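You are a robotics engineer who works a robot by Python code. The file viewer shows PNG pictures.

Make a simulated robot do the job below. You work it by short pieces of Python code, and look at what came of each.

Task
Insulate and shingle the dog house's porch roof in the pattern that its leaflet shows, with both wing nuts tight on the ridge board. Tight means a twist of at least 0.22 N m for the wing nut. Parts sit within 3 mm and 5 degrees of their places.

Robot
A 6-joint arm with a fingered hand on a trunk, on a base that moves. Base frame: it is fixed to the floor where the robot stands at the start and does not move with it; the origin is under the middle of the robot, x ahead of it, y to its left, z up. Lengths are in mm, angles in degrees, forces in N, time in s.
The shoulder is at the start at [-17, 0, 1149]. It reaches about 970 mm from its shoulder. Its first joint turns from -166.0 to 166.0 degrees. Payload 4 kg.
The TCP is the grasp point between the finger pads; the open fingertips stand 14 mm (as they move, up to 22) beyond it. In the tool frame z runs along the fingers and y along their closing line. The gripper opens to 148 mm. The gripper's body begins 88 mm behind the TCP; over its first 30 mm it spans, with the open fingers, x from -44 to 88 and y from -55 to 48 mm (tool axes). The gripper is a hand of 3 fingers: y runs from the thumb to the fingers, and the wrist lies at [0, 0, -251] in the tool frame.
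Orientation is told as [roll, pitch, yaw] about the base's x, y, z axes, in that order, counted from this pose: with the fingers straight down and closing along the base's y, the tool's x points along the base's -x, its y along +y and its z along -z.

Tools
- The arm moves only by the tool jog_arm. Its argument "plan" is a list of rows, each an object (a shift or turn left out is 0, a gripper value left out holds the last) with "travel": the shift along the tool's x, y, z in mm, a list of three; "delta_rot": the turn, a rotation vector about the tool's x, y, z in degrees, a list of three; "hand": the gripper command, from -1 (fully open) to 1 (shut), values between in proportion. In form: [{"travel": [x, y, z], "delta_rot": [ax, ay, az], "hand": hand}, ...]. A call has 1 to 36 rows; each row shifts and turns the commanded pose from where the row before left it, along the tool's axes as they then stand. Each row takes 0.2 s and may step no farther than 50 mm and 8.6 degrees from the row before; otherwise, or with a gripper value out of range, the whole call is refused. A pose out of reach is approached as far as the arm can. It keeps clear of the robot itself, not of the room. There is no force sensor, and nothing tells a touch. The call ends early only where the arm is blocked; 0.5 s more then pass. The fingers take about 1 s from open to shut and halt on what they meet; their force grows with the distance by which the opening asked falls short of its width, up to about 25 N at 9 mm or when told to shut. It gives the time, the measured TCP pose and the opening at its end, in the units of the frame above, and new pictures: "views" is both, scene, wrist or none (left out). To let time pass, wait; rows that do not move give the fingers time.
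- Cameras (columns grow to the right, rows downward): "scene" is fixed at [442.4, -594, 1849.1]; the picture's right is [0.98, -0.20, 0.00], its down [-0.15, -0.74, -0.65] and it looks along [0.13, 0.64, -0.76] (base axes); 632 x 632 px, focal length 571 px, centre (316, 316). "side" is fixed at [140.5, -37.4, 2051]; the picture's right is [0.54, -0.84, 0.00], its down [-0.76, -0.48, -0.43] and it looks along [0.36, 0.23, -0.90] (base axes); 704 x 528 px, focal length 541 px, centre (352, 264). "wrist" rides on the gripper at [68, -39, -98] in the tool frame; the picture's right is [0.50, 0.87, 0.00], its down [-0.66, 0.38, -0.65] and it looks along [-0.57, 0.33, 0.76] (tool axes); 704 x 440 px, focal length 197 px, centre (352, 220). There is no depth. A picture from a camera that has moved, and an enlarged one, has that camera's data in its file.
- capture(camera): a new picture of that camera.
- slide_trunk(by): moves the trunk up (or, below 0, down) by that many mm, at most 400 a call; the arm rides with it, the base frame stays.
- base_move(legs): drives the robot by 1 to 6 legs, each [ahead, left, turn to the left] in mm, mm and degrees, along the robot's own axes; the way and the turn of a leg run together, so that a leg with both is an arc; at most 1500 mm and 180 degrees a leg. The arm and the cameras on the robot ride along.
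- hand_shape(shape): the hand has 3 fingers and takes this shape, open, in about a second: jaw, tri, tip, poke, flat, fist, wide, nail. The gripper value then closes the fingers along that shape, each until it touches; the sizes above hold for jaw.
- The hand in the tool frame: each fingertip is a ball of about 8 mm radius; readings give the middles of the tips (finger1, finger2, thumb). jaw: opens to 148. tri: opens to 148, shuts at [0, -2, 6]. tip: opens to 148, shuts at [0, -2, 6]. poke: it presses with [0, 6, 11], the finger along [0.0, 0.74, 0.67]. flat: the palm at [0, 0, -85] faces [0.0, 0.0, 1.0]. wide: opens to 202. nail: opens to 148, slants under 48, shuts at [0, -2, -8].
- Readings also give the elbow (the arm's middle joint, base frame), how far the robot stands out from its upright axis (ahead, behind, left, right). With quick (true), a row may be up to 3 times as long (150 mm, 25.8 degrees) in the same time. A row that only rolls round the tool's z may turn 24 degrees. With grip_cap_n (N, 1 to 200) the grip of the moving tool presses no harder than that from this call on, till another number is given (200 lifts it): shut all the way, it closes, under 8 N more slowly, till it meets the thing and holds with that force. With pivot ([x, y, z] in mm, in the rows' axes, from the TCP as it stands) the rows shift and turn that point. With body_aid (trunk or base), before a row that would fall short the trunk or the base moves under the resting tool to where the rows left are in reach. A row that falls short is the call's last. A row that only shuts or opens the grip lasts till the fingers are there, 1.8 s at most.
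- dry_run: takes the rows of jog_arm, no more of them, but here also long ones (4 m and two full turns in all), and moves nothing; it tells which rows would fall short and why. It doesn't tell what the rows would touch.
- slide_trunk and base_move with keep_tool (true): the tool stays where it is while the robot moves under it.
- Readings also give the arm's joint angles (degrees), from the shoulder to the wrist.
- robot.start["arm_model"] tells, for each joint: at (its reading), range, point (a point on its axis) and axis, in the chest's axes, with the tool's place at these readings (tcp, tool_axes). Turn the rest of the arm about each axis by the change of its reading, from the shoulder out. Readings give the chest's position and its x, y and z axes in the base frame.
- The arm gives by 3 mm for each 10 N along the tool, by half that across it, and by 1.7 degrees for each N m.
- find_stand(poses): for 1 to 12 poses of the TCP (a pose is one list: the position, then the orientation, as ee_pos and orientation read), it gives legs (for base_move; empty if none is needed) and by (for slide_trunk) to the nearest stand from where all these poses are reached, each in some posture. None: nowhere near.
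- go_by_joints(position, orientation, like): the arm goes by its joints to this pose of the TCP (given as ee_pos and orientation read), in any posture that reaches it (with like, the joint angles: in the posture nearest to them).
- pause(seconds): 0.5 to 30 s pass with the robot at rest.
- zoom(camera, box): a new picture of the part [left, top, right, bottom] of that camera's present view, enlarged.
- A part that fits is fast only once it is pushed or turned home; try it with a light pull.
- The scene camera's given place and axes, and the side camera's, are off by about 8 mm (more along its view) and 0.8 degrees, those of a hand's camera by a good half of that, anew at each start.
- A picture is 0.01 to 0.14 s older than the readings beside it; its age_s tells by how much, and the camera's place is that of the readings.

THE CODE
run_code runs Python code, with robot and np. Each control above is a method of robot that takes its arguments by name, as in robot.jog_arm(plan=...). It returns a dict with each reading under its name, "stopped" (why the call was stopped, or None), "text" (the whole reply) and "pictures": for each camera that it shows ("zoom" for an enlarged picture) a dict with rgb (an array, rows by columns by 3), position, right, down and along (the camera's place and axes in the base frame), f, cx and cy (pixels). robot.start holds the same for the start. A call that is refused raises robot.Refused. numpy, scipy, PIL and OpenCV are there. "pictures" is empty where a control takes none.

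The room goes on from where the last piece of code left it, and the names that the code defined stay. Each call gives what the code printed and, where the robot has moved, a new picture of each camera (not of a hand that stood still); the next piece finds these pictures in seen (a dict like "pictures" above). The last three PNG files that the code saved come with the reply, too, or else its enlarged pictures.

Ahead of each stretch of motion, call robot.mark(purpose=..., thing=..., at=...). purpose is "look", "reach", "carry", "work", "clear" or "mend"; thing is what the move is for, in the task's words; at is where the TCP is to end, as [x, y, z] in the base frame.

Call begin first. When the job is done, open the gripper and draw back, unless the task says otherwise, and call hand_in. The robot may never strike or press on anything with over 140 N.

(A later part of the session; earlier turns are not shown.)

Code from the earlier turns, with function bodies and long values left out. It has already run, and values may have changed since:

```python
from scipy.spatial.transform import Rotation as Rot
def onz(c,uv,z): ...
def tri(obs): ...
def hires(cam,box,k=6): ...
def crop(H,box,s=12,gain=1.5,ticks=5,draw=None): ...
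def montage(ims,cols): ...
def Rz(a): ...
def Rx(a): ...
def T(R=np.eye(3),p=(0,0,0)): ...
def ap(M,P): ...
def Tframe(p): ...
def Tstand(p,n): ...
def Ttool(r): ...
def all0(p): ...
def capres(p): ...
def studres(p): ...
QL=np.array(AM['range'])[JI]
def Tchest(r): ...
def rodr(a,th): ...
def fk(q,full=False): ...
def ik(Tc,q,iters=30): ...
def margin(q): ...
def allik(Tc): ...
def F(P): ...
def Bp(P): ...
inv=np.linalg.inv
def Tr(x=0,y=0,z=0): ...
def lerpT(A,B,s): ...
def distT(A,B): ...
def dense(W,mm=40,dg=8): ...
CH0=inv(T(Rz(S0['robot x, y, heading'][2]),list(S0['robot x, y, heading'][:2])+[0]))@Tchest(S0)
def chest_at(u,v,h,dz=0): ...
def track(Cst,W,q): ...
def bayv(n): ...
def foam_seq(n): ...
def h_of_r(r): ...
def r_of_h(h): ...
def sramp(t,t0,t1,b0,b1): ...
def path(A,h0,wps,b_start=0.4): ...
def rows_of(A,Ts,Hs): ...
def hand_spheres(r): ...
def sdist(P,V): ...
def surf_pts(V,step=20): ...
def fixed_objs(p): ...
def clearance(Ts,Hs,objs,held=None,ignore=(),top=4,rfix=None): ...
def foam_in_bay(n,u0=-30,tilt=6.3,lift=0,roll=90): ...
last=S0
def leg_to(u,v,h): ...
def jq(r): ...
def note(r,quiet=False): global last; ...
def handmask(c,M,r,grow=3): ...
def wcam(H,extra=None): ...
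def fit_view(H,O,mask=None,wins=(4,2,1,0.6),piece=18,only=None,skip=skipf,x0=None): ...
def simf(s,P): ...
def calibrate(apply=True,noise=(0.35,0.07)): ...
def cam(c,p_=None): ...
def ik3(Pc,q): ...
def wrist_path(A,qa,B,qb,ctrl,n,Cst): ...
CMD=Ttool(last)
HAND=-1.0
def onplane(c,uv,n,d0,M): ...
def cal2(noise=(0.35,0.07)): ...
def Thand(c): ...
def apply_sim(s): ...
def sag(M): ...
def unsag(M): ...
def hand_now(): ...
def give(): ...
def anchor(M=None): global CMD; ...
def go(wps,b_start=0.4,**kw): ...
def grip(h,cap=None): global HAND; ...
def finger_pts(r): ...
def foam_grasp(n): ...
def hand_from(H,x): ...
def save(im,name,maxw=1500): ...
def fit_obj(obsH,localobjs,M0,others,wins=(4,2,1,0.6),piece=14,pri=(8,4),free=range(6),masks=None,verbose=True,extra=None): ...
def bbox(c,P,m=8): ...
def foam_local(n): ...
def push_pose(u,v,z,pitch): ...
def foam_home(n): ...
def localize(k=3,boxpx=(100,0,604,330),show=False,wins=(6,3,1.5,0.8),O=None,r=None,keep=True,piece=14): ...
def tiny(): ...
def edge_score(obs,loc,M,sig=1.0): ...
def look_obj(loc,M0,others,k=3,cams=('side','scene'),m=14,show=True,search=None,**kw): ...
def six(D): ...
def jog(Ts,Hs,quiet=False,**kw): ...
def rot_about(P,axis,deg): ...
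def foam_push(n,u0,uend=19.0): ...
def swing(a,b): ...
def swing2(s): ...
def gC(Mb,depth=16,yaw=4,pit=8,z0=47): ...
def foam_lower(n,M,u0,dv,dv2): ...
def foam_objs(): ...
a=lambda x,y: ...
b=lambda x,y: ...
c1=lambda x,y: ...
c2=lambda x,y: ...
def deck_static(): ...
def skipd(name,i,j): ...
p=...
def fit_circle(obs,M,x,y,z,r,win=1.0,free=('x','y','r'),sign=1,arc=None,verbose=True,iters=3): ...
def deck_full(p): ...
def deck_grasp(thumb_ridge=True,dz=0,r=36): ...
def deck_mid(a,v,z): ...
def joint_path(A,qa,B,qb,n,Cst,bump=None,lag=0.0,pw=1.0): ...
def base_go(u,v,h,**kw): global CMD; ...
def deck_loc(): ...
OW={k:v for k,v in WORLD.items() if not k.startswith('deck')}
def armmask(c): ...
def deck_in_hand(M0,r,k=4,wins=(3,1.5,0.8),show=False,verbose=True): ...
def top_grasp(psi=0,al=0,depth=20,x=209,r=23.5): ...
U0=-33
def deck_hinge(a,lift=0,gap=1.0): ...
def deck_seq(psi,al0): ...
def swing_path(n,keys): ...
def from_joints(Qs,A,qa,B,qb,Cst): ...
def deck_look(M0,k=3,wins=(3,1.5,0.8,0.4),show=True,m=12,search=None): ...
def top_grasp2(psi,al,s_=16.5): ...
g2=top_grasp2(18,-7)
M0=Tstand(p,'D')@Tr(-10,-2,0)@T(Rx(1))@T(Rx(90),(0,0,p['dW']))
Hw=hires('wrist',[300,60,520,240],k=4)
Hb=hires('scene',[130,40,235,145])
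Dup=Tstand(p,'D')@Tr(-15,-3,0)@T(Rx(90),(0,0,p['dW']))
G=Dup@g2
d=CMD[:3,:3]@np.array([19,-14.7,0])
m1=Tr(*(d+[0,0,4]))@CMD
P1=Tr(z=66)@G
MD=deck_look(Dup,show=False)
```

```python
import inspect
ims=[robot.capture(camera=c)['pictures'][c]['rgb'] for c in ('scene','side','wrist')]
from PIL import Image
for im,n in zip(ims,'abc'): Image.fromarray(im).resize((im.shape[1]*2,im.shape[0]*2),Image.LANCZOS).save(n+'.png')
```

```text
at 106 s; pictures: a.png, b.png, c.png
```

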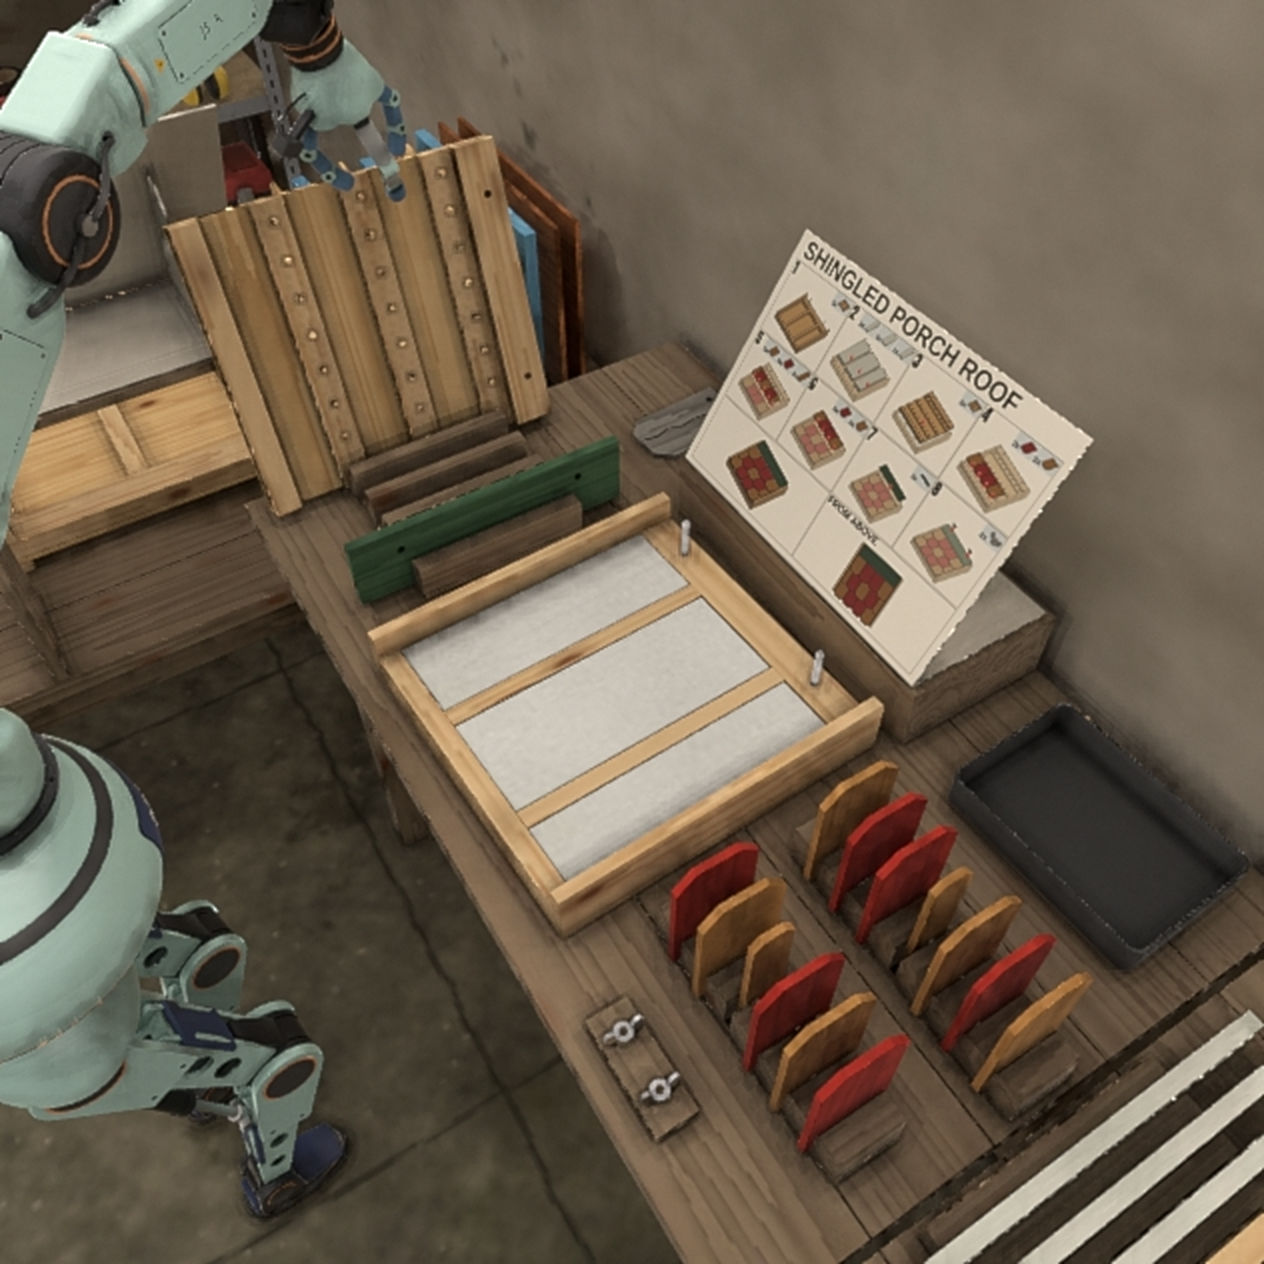

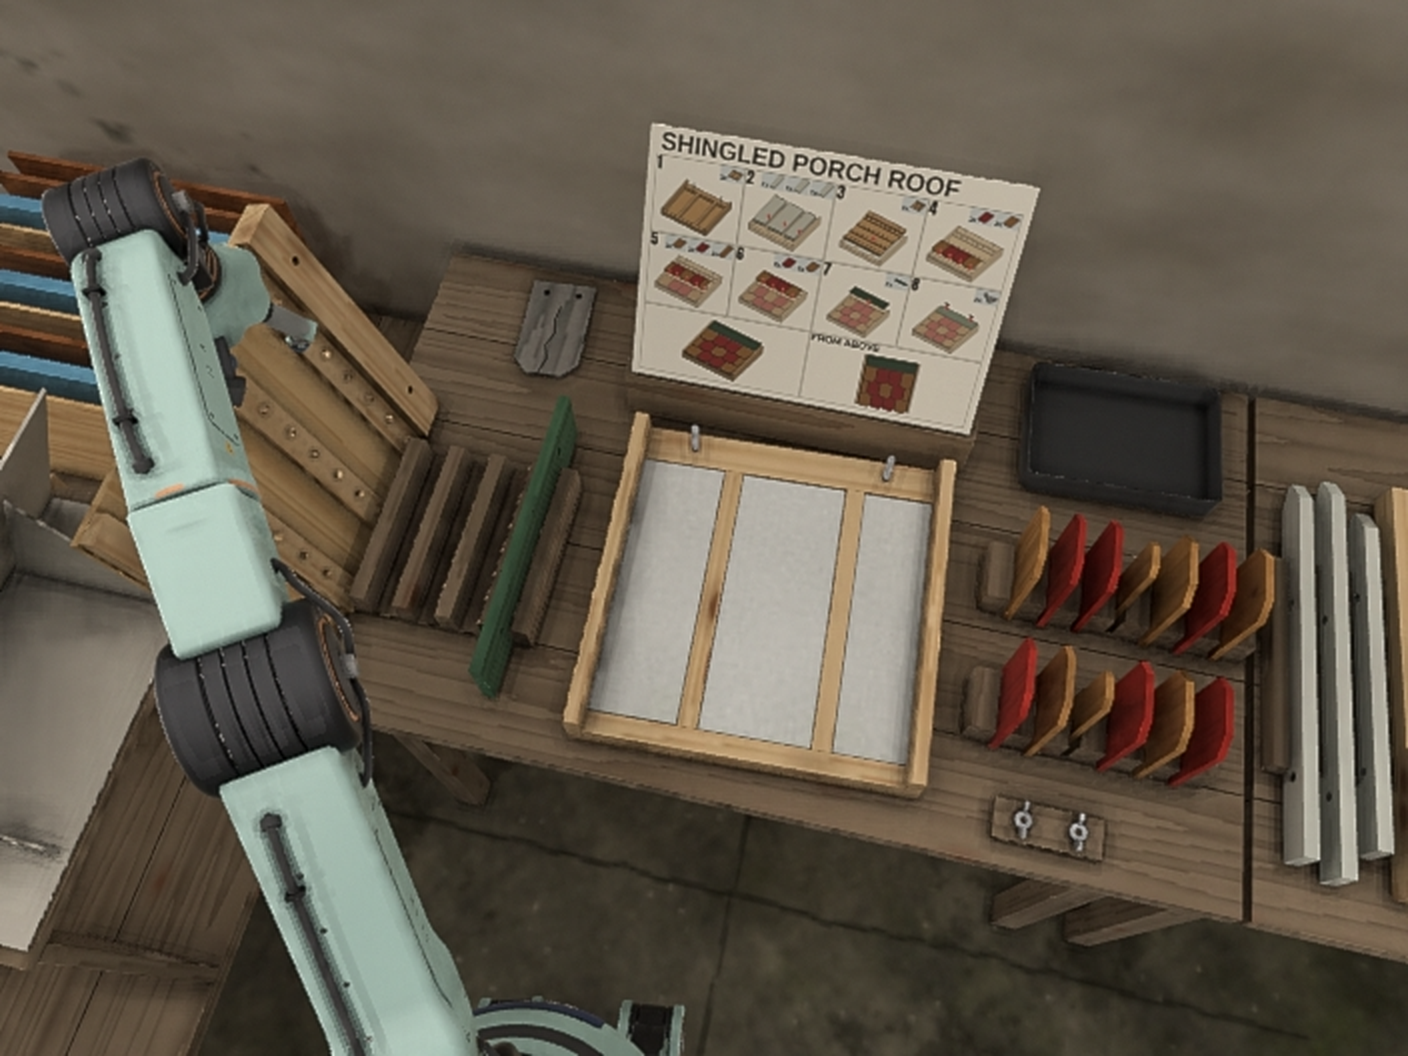

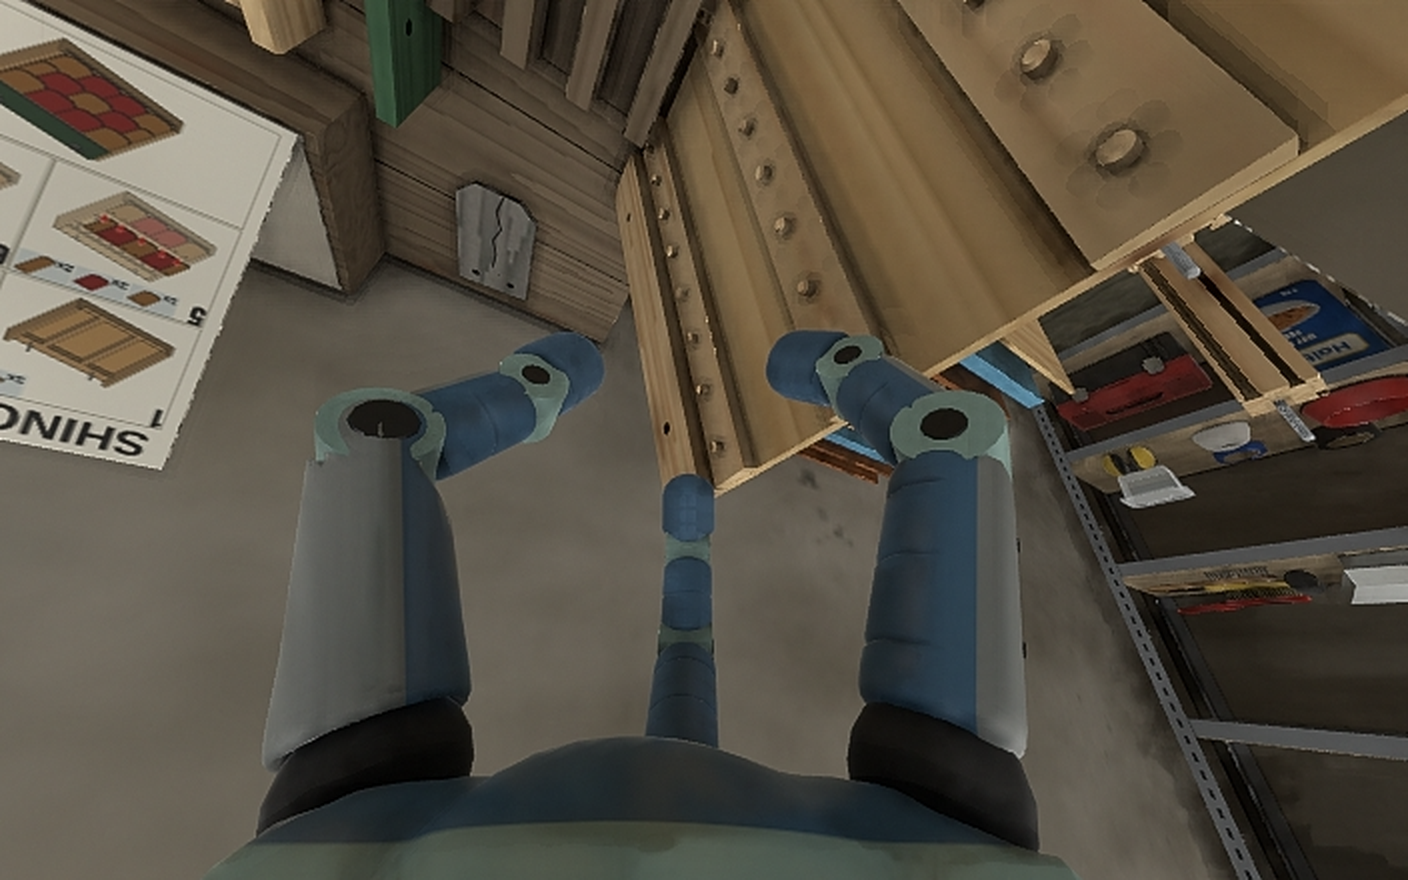

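```python
loc=deck_full(p)
def Dpose(x,y,lean,z=0,yaw=0): return Tstand(p,'D')@Tr(x,y,z)@T(Rz(yaw))@T(Rx(-lean))@T(Rx(90),(0,0,p['dW']))
M0=Dpose(-15,-5,10)
P=np.vstack([ap(M0,V) for V in loc.values()]);obsD=[(hires(c,bbox(cam(c),P,25),k=3),cam(c)) for c in ('side','scene')]
res=[]
for lean in np.arange(4,18,0.5):
    for y in np.arange(-12,6,2):
        for x in (-22,-18,-15,-12,-8):
            res.append((edge_score(obsD,deck_loc(),Dpose(x,y,lean)),x,y,lean))
res.sort(reverse=True);print(np.array(res[:8]).round(2))
_,x,y,lean=res[0]
MD=deck_look(Dpose(x,y,lean),wins=(2,1.2,0.8,0.4))
E=inv(Tstand(p,'D'))@MD@inv(T(Rx(90),(0,0,p['dW'])));print(E[:3,3],np.degrees(Rot.from_matrix(E[:3,:3]).as_rotvec()))
```

```text
[[373.14 -15.    -8.    16.5 ]
 [372.34 -15.    -6.    16.  ]
 [371.81 -15.   -10.    17.  ]
 [369.46 -15.    -4.    15.5 ]
 [368.86 -15.   -12.    17.5 ]
 [368.23 -15.    -8.    17.  ]
 [367.86 -15.    -8.    16.  ]
 [367.64 -15.    -6.    16.5 ]]
   fit [ 0.07 -0.54  0.35 -0.38 -0.09 -0.05] sd [0.07 0.11 0.3  0.05 0.04 0.02] med 0.079 [148, 419]
   tips in deck [[195.0, 192.6, 89.4], [255.7, 211.4, 96.0], [227.7, 179.8, 144.3]]
[-15.11  -9.64  -0.08] [-16.88   0.04  -0.1 ]
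at 106 s; pictures: a.png
```

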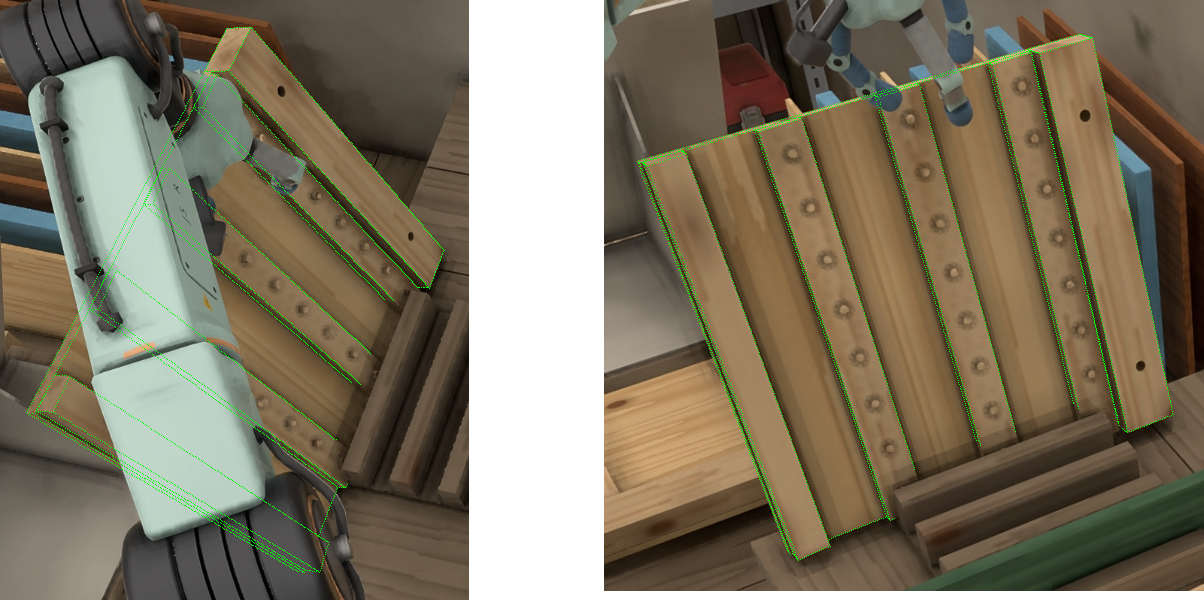

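```python
print(last['text'])
G=MD@g2;print(F(G[:3,3]),six(G))
print('deck corners',[F(ap(MD,np.array(c))).round(0).tolist() for c in ([0,181,0],[400,181,0],[0,-181,0],[400,-181,0])])
```

```text
time_s: 105.9
ee_pos: [417.1, 630.8, 1224.6]
orientation: [7.0, -18.1, 20.0]
width: 58.8
shape: jaw
fingertips: [[31.5, 19.2, 6.2], [-32.4, 18.3, 6.1], [-0.7, -37.5, 6.1]]
joint angles: [-24.6, 38.3, 0.0, 40.9, -7.0, 76.6, -56.1]
elbow: [156.4, 300.6, 1390.8]
joints allow a turn about the tool's z of: [220.0, -110.0]
trunk travel left (down, up): [-296.0, 21.0]
robot x, y, heading: [-3.1, 82.1, 30.3]
stands out: [696.0, 260.0, 336.0, 260.0]
chest position: [-42.6, 55.3, 1151.5]
chest axes: [[0.8565, 0.5053, -0.1051], [-0.5081, 0.8613, 0.0], [0.0905, 0.0534, 0.9945]]
[230.66 592.04 316.71] [ 385.68  713.37 1145.1   -33.06  157.27   -9.3 ]
deck corners [[8.0, 615.0, 346.0], [407.0, 598.0, 346.0], [3.0, 510.0, -0.0], [403.0, 493.0, -0.0]]
at 106 s; pictures: none, as the robot has not moved
```

```python
def deck_seq(g,MD,tilt=-23,lift=112):
    Dup=Dpose(-15,-3,0)
    keys=[MD@Tr(0,60,0)@g,MD@g,Dup@g,Tr(0,0,lift)@Dup@g,Tr(0,0,60)@deck_hinge(90)@g,deck_hinge(90)@g]
    for a,tt in ((70,0),(50,0),(35,0.2),(20,0.6),(7.4,1)):
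        keys.append(deck_hinge(a)@g@Tr(0,-6,5)@T(Rx(tilt*tt))@Tr(0,6,-5))
    W=[]
    for A,B in zip(keys[:-1],keys[1:]): W+=[lerpT(A,B,s) for s in (0,1/3,2/3)]
    return W+[keys[-1]]
W=deck_seq(g2,MD)
print('now dz',Tchest(last)[2,3]-CH0[2,3], 'QL',QL.tolist())
out=[]
for u in (-370,-345,-320):
  for v in (160,200,240,270):
    for h in (0,8,20):
      for dz in (Tchest(last)[2,3]-CH0[2,3],Tchest(last)[2,3]-CH0[2,3]+20):
        Q=track(chest_at(u,v,h,dz),W,jq(last))
        if Q is None: continue
        out.append((Q[:,2].min(),min(margin(q) for q in Q),u,v,h,dz,np.abs(Q[:,4]).max()))
out.sort(reverse=True);print(np.array(out[:25]).round(1))
print([F(M[:3,3]).round(0).tolist() for M in W[::3]]);print([ (Tframe(p)[:3,:3].T@M[:3,2]).round(2).tolist() for M in W[::3]])
```

```text
now dz 0.2999999999999545 QL [[-164.0, 164.0], [-84.0, 118.0], [2.0, 147.0], [-164.0, 164.0], [-115.0, 115.0], [-172.0, 172.0]]
[[  44.3   28.3 -320.   240.     8.    20.3   86.7]
 [  44.1   28.7 -320.   240.    20.    20.3   86.3]
 [  43.7   28.1 -320.   240.     0.    20.3   86.9]
 [  39.1   24.6 -320.   240.    20.     0.3   90.4]
 [  38.4   24.1 -320.   240.     8.     0.3   90.9]
 [  37.7   23.9 -320.   240.     0.     0.3   91.1]
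 [  32.9   24.  -345.   240.     8.    20.3   91. ]
 [  32.5   22.7 -320.   270.    20.    20.3   92.3]
 [  32.1   23.7 -345.   240.     0.    20.3   91.3]
 [  31.3   24.7 -345.   240.    20.    20.3   90.3]
 [  30.7   22.  -320.   270.     8.    20.3   93. ]
 [  29.6   21.5 -320.   270.     0.    20.3   93.5]
 [  27.8   23.5 -320.   200.     0.    20.3   91.5]
 [  26.    22.7 -320.   200.     8.    20.3   92.3]
 [  23.4   21.4 -320.   200.    20.    20.3   93.5]
 [  22.3   17.6 -345.   240.     8.     0.3   97.4]
 [  21.4   18.8 -345.   240.    20.     0.3   96.2]
 [  21.3   16.  -320.   270.    20.     0.3   99. ]
 [  20.5   16.7 -345.   240.     0.     0.3   98.3]
 [  16.1   13.6 -320.   270.     8.     0.3  101.4]
 [  13.9   11.9 -320.   200.     0.     0.3   99.5]
 [ -90.8  -92.8 -320.   270.     0.     0.3  127.1]]
[[231.0, 609.0, 374.0], [231.0, 592.0, 317.0], [227.0, 503.0, 330.0], [227.0, 503.0, 442.0], [191.0, -157.0, 419.0], [191.0, -157.0, 359.0], [191.0, -45.0, 341.0], [191.0, 50.0, 285.0], [190.0, 103.0, 223.0], [190.0, 138.0, 148.0], [190.0, 151.0, 79.0]]
[[0.3, -0.17, -0.94], [0.3, -0.17, -0.94], [0.31, 0.11, -0.94], [0.31, 0.11, -0.94], [0.31, 0.12, -0.94], [0.31, 0.12, -0.94], [0.31, -0.21, -0.93], [0.31, -0.51, -0.8], [0.3, -0.65, -0.7], [0.29, -0.71, -0.64], [0.27, -0.75, -0.6]]
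at 106 s; pictures: none, as the robot has not moved
```

```python
robot.mark(purpose='reach',thing='deck',at=[round(float(x)) for x in (MD@g2)[:3,3]])
A=Ttool(last);r=robot.slide_trunk(by=20);note(r);CMD=Ttool(r)@inv(A)@CMD
base_go(-328,238,10)
print(F(CMD[:3,3]),last['joint angles'],last['stands out'])
MD=deck_look(MD,wins=(2,1.2,0.8,0.4))
```

```text
t 106.9 stopped None | pos [414.6, 630.8, 1245.1] [6.9, -18.2, 20.1] F [225.89 504.68 416.71] | w 58.8 tips [[31.5, 19.2, 6.2], [-32.4, 18.3, 6.1], [-0.7, -37.5, 6.1]] | q [-24.5  37.1  46.9  -6.3  73.7 -55.6]
t 108.5 stopped None | pos [400.8, 737.4, 1244.8] [6.8, -18.1, 22.2] F [253.81 608.48 416.41] | w 58.8 tips [[31.5, 19.2, 6.2], [-32.4, 18.3, 6.1], [-0.7, -37.5, 6.1]] | q [-24.5  37.1  46.8  -6.3  73.7 -55.7]
   base at [-331.76  233.55] 10.168524930601603 trunk [-316.0, 1.0]
[252.45 607.9  416.09] [-24.5, 37.1, 0.0, 46.8, -6.3, 73.7, -55.7] [695.0, 260.0, 337.0, 260.0]
   fit [ 0.05 -0.13 -0.45 -0.06 -0.06  0.  ] sd [0.06 0.08 0.2  0.04 0.03 0.02] med 0.069 [318, 419]
   tips in deck [[216.3, 241.5, -4.9], [277.0, 261.0, -0.5], [251.1, 228.9, 48.8]]
at 109 s; pictures: scene, wrist, side, a.png
```

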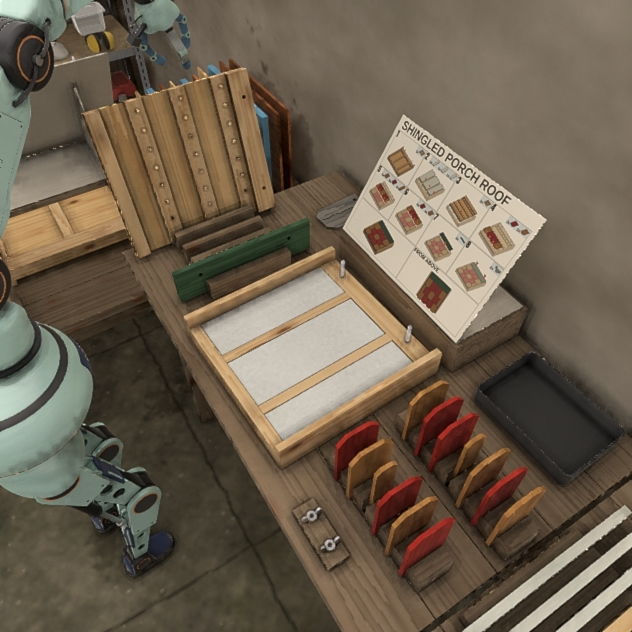

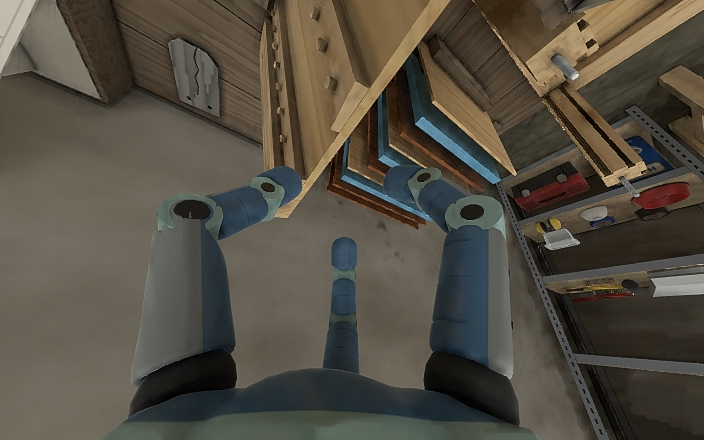

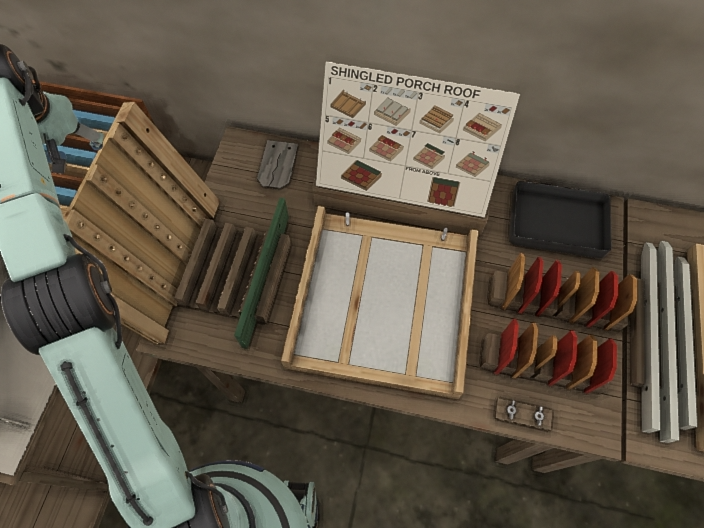

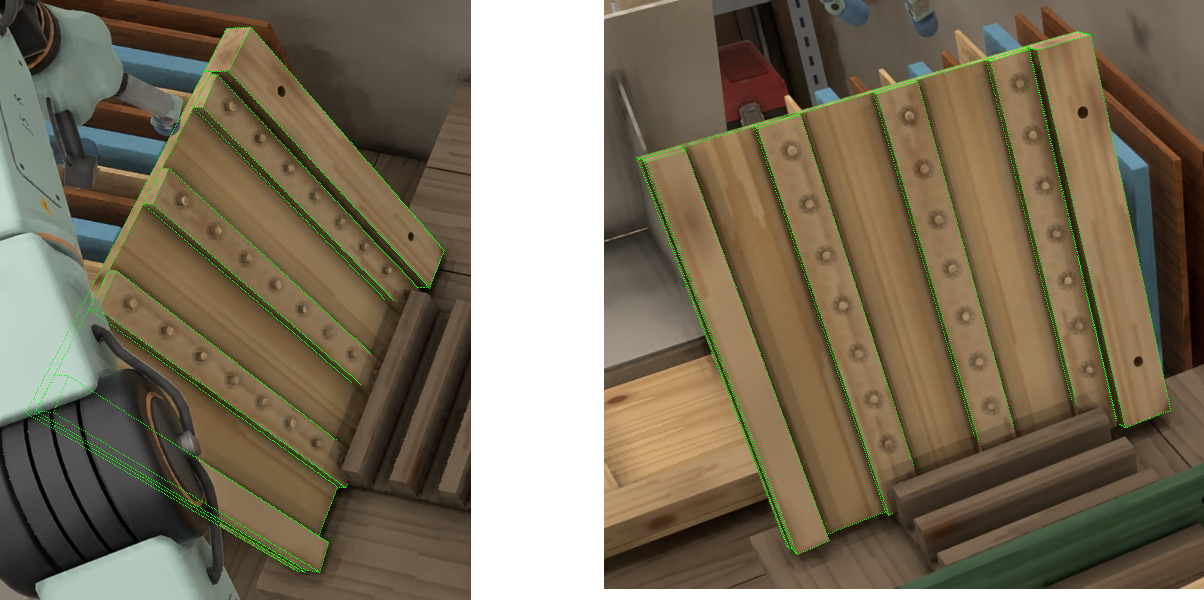

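```python
O={**OW,**{k:ap(MD,V) for k,V in deck_loc().items()}}
Ht=localize(O=O,r=37,show=True,keep=False,boxpx=(100,0,604,330))
D=inv(CMD)@Ht;print('true vs CMD',D[:3,3],np.degrees(Rot.from_matrix(D[:3,:3]).as_rotvec()))
D=inv(CMD)@hand_now();print('cam vs CMD',D[:3,3],np.degrees(Rot.from_matrix(D[:3,:3]).as_rotvec()))
Hs_=hires('scene',(120,40,300,160),k=6);save(crop(Hs_,[120,40,300,160],6,1.2,10),'b.png')
```

```text
   view [ 1.1  -1.12 -0.72  0.03  0.15 -0.13] sd [0.12 0.25 0.3  0.05 0.05 0.03] med 0.042 154
true vs CMD [0.92 0.64 0.88] [-0.13 -0.17 -0.1 ]
cam vs CMD [-0.97  0.09  0.65] [-0.12 -0.21  0.1 ]
at 109 s; pictures: a.png, b.png
```

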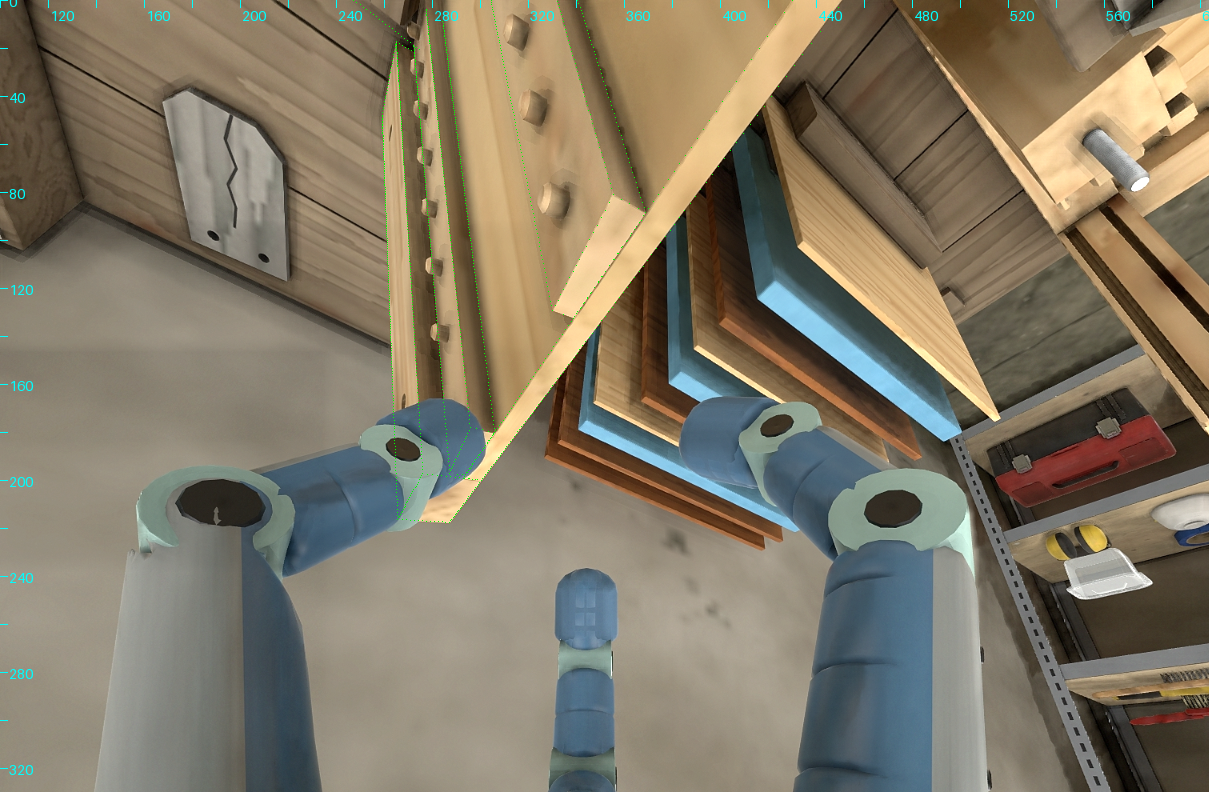

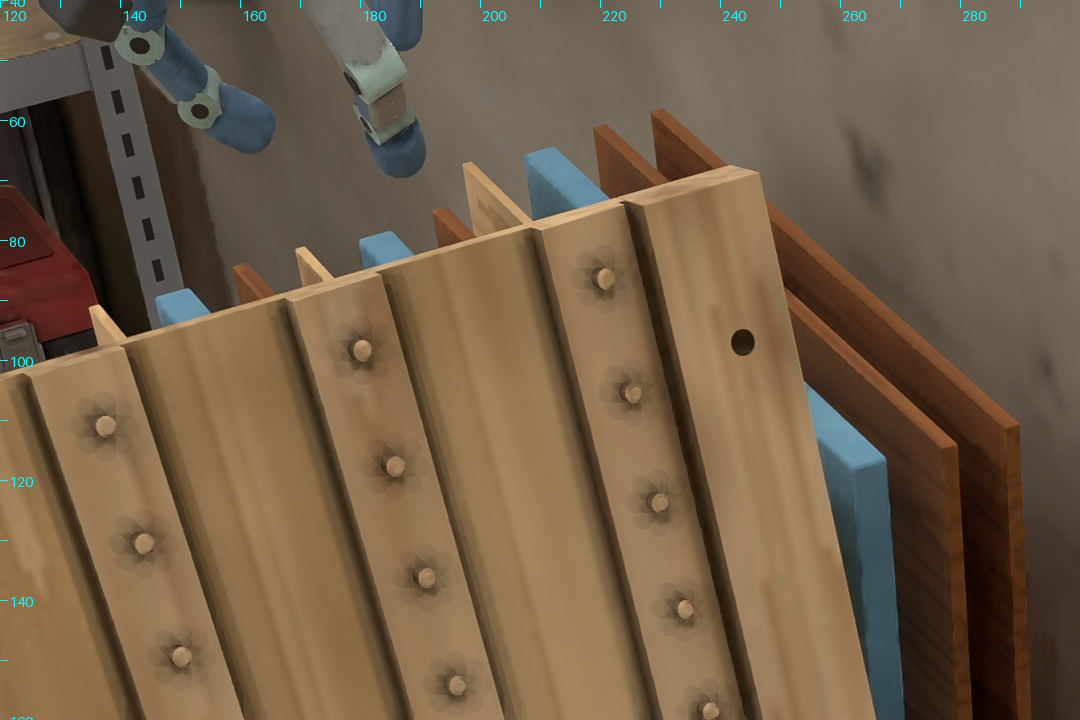

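```python
Hw=hires('wrist',(100,0,604,330),k=1);cw=wcam(Hw);cs=cam('scene')
for a,b in (((516,174),(135.5,91)),((325,190),(290,111)),((494,183),(146,89.5))):
    P,e=tri([(cw,a),(cs,b)]);print(F(P).round(0),round(e,1))
P,e=tri([(cw,(516,174)),(cs,(135.5,91))]);print('near corner of first board',F(onz(cw,(434,103),P[2])))
G=MD@g2
print('tips at grasp (deck)',[ap(g2,np.array([r_*np.cos(np.radians(az)),r_*np.sin(np.radians(az)),6])).round(1).tolist() for r_ in (37,25) for az in (30,150,270)])
pre=MD@Tr(0,55,0)@g2
Ts,Hs=path(CMD,HAND,[dict(T=pre,v=120,w=30,b=0.3),dict(T=MD@Tr(0,22,0)@g2,v=70,b=0.3)])
O={k:ap(MD,V) for k,V in deck_full(p).items()}
print(len(Ts),clearance(Ts,Hs,O,rfix=37,top=5))
Ts2,Hs2=path(Ts[-1],HAND,[dict(T=G,v=60,b=0.3)])
print(clearance(Ts2,Hs2,O,rfix=37,top=5));print(track(Tchest(last),Ts+Ts2,jq(last))[[0,-1]].round(0))
tiny()
```

```text
[ 276. 1091.  108.] 0.6
[610. 710. 111.] 0.4
[ 317. 1084.  106.] 8.6
near corner of first board [266.17 776.32 107.58]
tips at grasp (deck) [[194.3, 135.7, -15.1], [255.2, 155.5, -15.1], [226.8, 139.1, 40.0], [204.4, 138.2, -9.1], [245.6, 151.6, -9.1], [226.4, 140.5, 28.1]]
7 [(('hand', 'deckS'), (4.9, 3, 0)), (('hand', '_peg1_0'), (6.0, 6, 12)), (('hand', 'deckB1'), (13.2, 4, 12)), (('hand', 'deckB0'), (17.8, 5, 4)), (('hand', '_peg1_1'), (34.6, 6, 0))]
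[(('hand', 'deckS'), (5.4, 0, 0)), (('hand', '_peg1_0'), (6.0, 3, 12)), (('hand', 'deckB0'), (13.1, 3, 5)), (('hand', 'deckB1'), (13.2, 0, 12)), (('hand', '_peg1_1'), (14.8, 3, 12))]
[[-25.  37.  47.  -8.  74. -55.]
 [-30.  41.  57. -22.  72. -46.]]
at 109 s; pictures: a.png
```

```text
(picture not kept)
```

```python
Gc=G@Tr(-0.9,-0.6,-0.6)
ok=go([dict(T=pre@Tr(-0.9,-0.6,0),v=120,w=30,b=0.3),dict(T=Gc,v=70,b=0.3)])
if ok:
    print('give',give())
    grip(1,200);print('give',give())
    MD=deck_look(MD,wins=(2,1.2,0.8,0.4))
```

```text
t 110.6 stopped None | pos [389.2, 715.5, 1147.2] [-10.6, -17.1, 25.1] F [234.73 592.66 318.81] | w 58.8 tips [[31.5, 19.2, 6.2], [-32.4, 18.3, 6.1], [-0.7, -37.5, 6.1]] | q [-29.4  41.1  56.2 -21.6  73.  -46.4]
   err(tool) [-3.19  0.78  2.4 ] [-0.06  0.13  0.19]
   chain err (base) [1.76 0.5  1.09] [ 0.06  0.24 -0.1 ]
give (array([ 1.34, -0.56, -1.02]), array([-0.02, -0.11,  0.05]))
t 112.5 stopped None | pos [388.6, 716.2, 1147.2] [-10.5, -17.1, 25.2] F [234.44 593.53 318.81] | w 18.1 tips [[13.4, 7.8, 6.8], [-11.5, 8.3, 7.3], [0.5, -22.7, 5.9]] | q [-29.4  41.1  56.1 -21.5  73.1 -46.5]
give (array([ 1.88, -0.32, -2.54]), array([-0.01, -0.06,  0.01]))
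   fit [-0.13 -0.03  0.68  0.15  0.02  0.  ] sd [0.06 0.09 0.19 0.03 0.03 0.02] med 0.070 [328, 386]
   tips in deck [[214.3, 141.1, -6.2], [238.2, 148.3, -6.7], [227.5, 142.3, 24.2]]
at 113 s; pictures: scene, wrist, side, a.png
```

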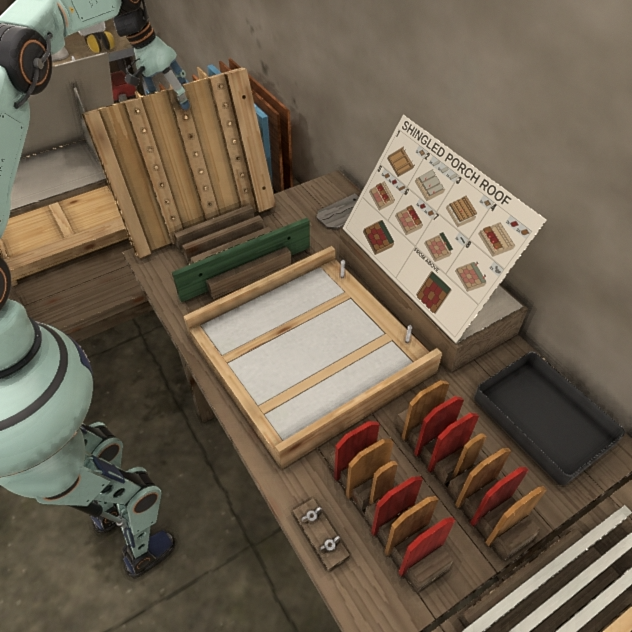

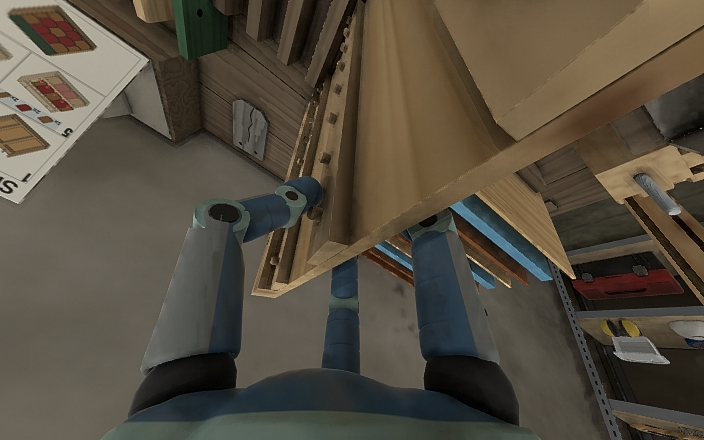

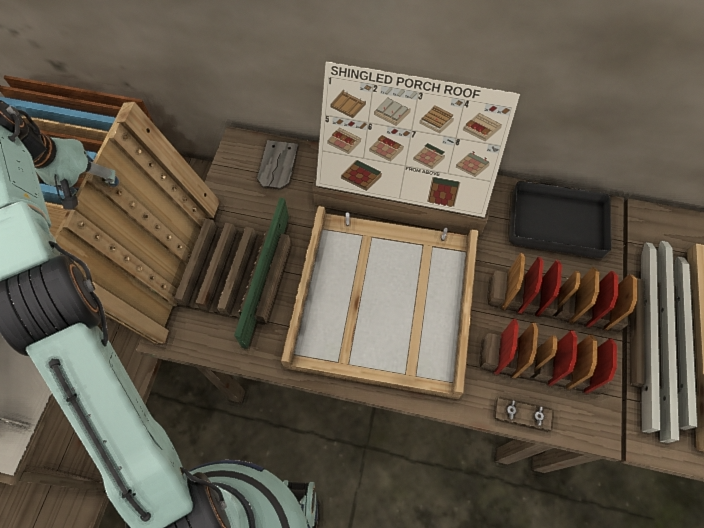

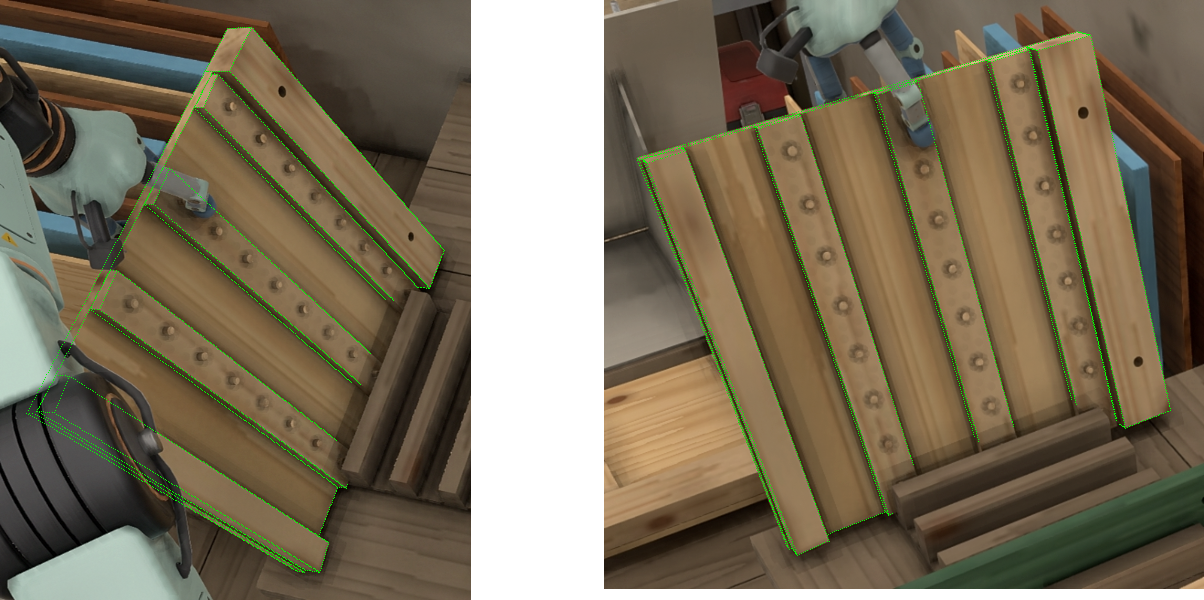

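```python
gD=inv(MD)@CMD
Du=Dpose(-15,-0.5,0)
robot.mark(purpose='carry',thing='deck',at=[round(float(x)) for x in (Tr(0,0,60)@deck_hinge(90)@gD)[:3,3]])
ok=go([dict(T=Dpose(-15,-5,8.4,z=2)@gD,v=90,w=20,b=0.3),dict(T=Dpose(-15,-0.5,0,z=5)@gD,v=90,w=20,b=0.3),dict(T=Dpose(-15,-0.5,0,z=28)@gD,v=50,b=0.3)])
print('give',give())
MD=deck_look(CMD@inv(gD)@Tr(0,-3,0),wins=(3,2,1.2,0.8,0.4))
E=inv(Tstand(p,'D'))@MD@inv(T(Rx(90),(0,0,p['dW'])));print(E[:3,3],np.degrees(Rot.from_matrix(E[:3,:3]).as_rotvec()))
```

```text
t 115.6 stopped None | pos [416.1, 632.9, 1186.5] [7.1, -18.0, 19.9] F [228.08 506.04 358.11] | w 14.6 tips [[6.4, 5.0, 5.3], [-4.1, 5.4, 6.3], [0.5, -22.7, 5.9]] | q [-17.1  22.7  80.2  -4.7  54.2 -59.3]
   err(tool) [ 0.35 -0.17  3.5 ] [-0.16 -0.02  0.19]
   chain err (base) [-0.72 -0.86 -0.93] [ 0.19  0.18 -0.05]
give (array([ 0.52,  0.85, -3.27]), array([ 0.1 , -0.14,  0.1 ]))
   fit [  6.6  -10.77   5.74   0.02   0.75   3.63] sd [0.06 0.11 0.17 0.03 0.03 0.02] med 0.083 [333, 463]
   tips in deck [[222.0, 143.1, -5.6], [232.5, 144.8, -5.9], [228.2, 140.7, 21.9]]
[ 3.04 -6.11 14.6 ] [ 0.02 -3.63  0.75]
at 116 s; pictures: scene, wrist, side, a.png
```

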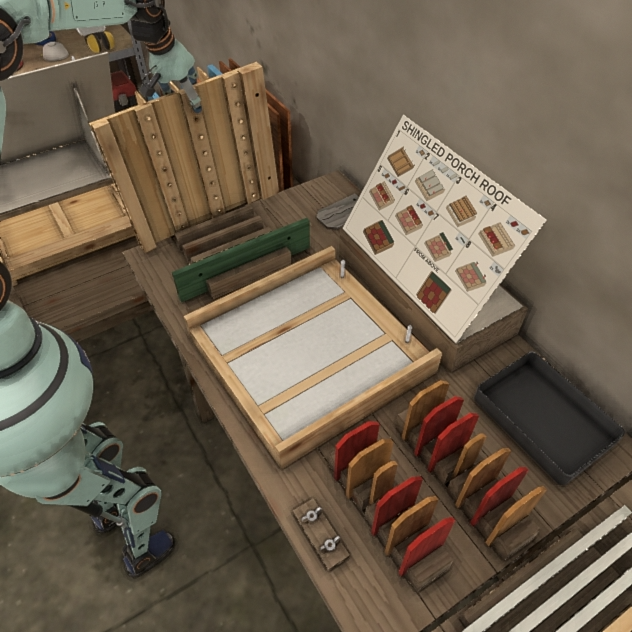

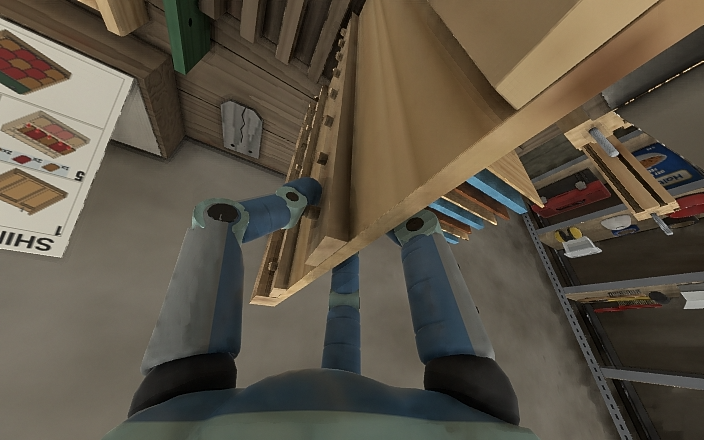

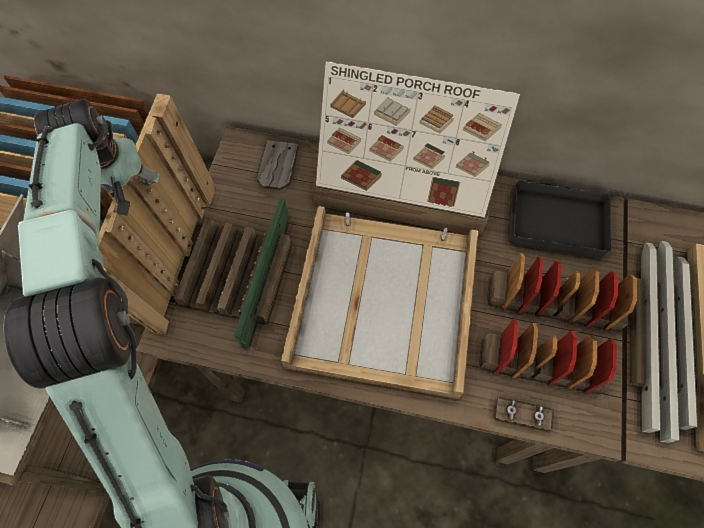

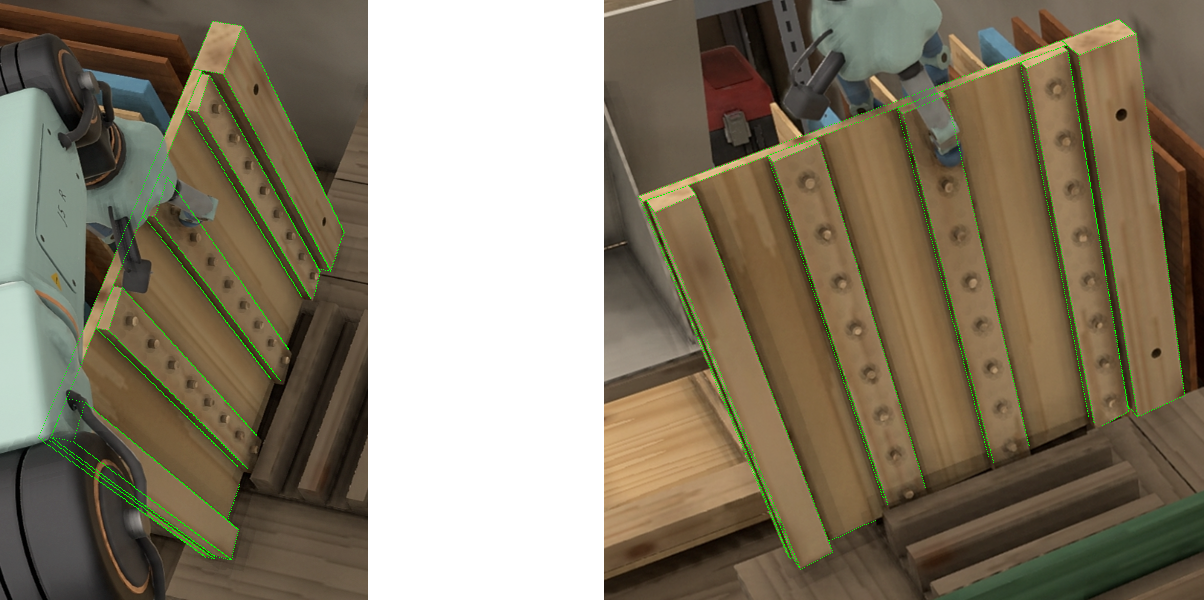

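```python
O={**OW,**{'_'+k:ap(MD,V) for k,V in deck_loc().items()}}
Ht=localize(O=O,r=18,show=True,keep=False,boxpx=(0,0,504,330))
D=inv(CMD)@Ht;print('true vs CMD',D[:3,3],np.degrees(Rot.from_matrix(D[:3,:3]).as_rotvec()))
D=inv(CMD)@hand_now();print('cam vs CMD',D[:3,3],np.degrees(Rot.from_matrix(D[:3,:3]).as_rotvec()))
print(list(OW.keys())); print(U0)
for k in OW:
    P=np.array([F(x) for x in OW[k]]);print(k,P.min(0).round(0),P.max(0).round(0)) if not k.startswith(('sh','N','F')) else None
```

```text
view [ 0.2  -0.45 -0.19  0.07  0.05  0.04] sd [0.68 1.08 1.22 0.14 0.1  0.11] med 0.022 41
true vs CMD [1.52 0.67 0.46] [-0.08 -0.08  0.29]
cam vs CMD [0.86 0.68 0.22] [-0.06 -0.17  0.29]
['railL', 'railR', 'beamE', 'beamR', 'raf1', 'raf2', '_floor', 'foamA', 'foamB', 'foamC', 'N0', 'N1', 'N2', 'N3', 'N4', 'N5', 'F0', 'F1', 'F2', 'F3', 'F4', 'F5', 'F6', '_srN', '_srF', 'ridge', '_rk']
-33
railL [ -0. 182.  -8.] [400. 200.  61.]
railR [  -0. -200.   -8.] [ 400. -182.   61.]
beamE [  -0. -182.   -8.] [ 25. 182.  30.]
beamR [ 355. -182.   -8.] [400. 182.  30.]
raf1 [25. 55. -8.] [355.  77.  30.]
raf2 [ 25. -97.  -8.] [355. -75.  30.]
_floor [   1. -182.   -8.] [399. 182.  -1.]
foamA [27. 78. -0.] [353. 181.  29.]
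foamB [ 27. -73.  -0.] [353.  53.  29.]
foamC [  27. -180.   -0.] [353. -98.  29.]
_srN [  70. -511.    0.] [ 149. -239.   28.]
_srF [ 226. -556.    0.] [ 307. -244.   28.]
ridge [ 28. 278.   0.] [389. 307.  92.]
_rk [ 95. 256.  -8.] [334. 547.  41.]
at 116 s; pictures: a.png
```

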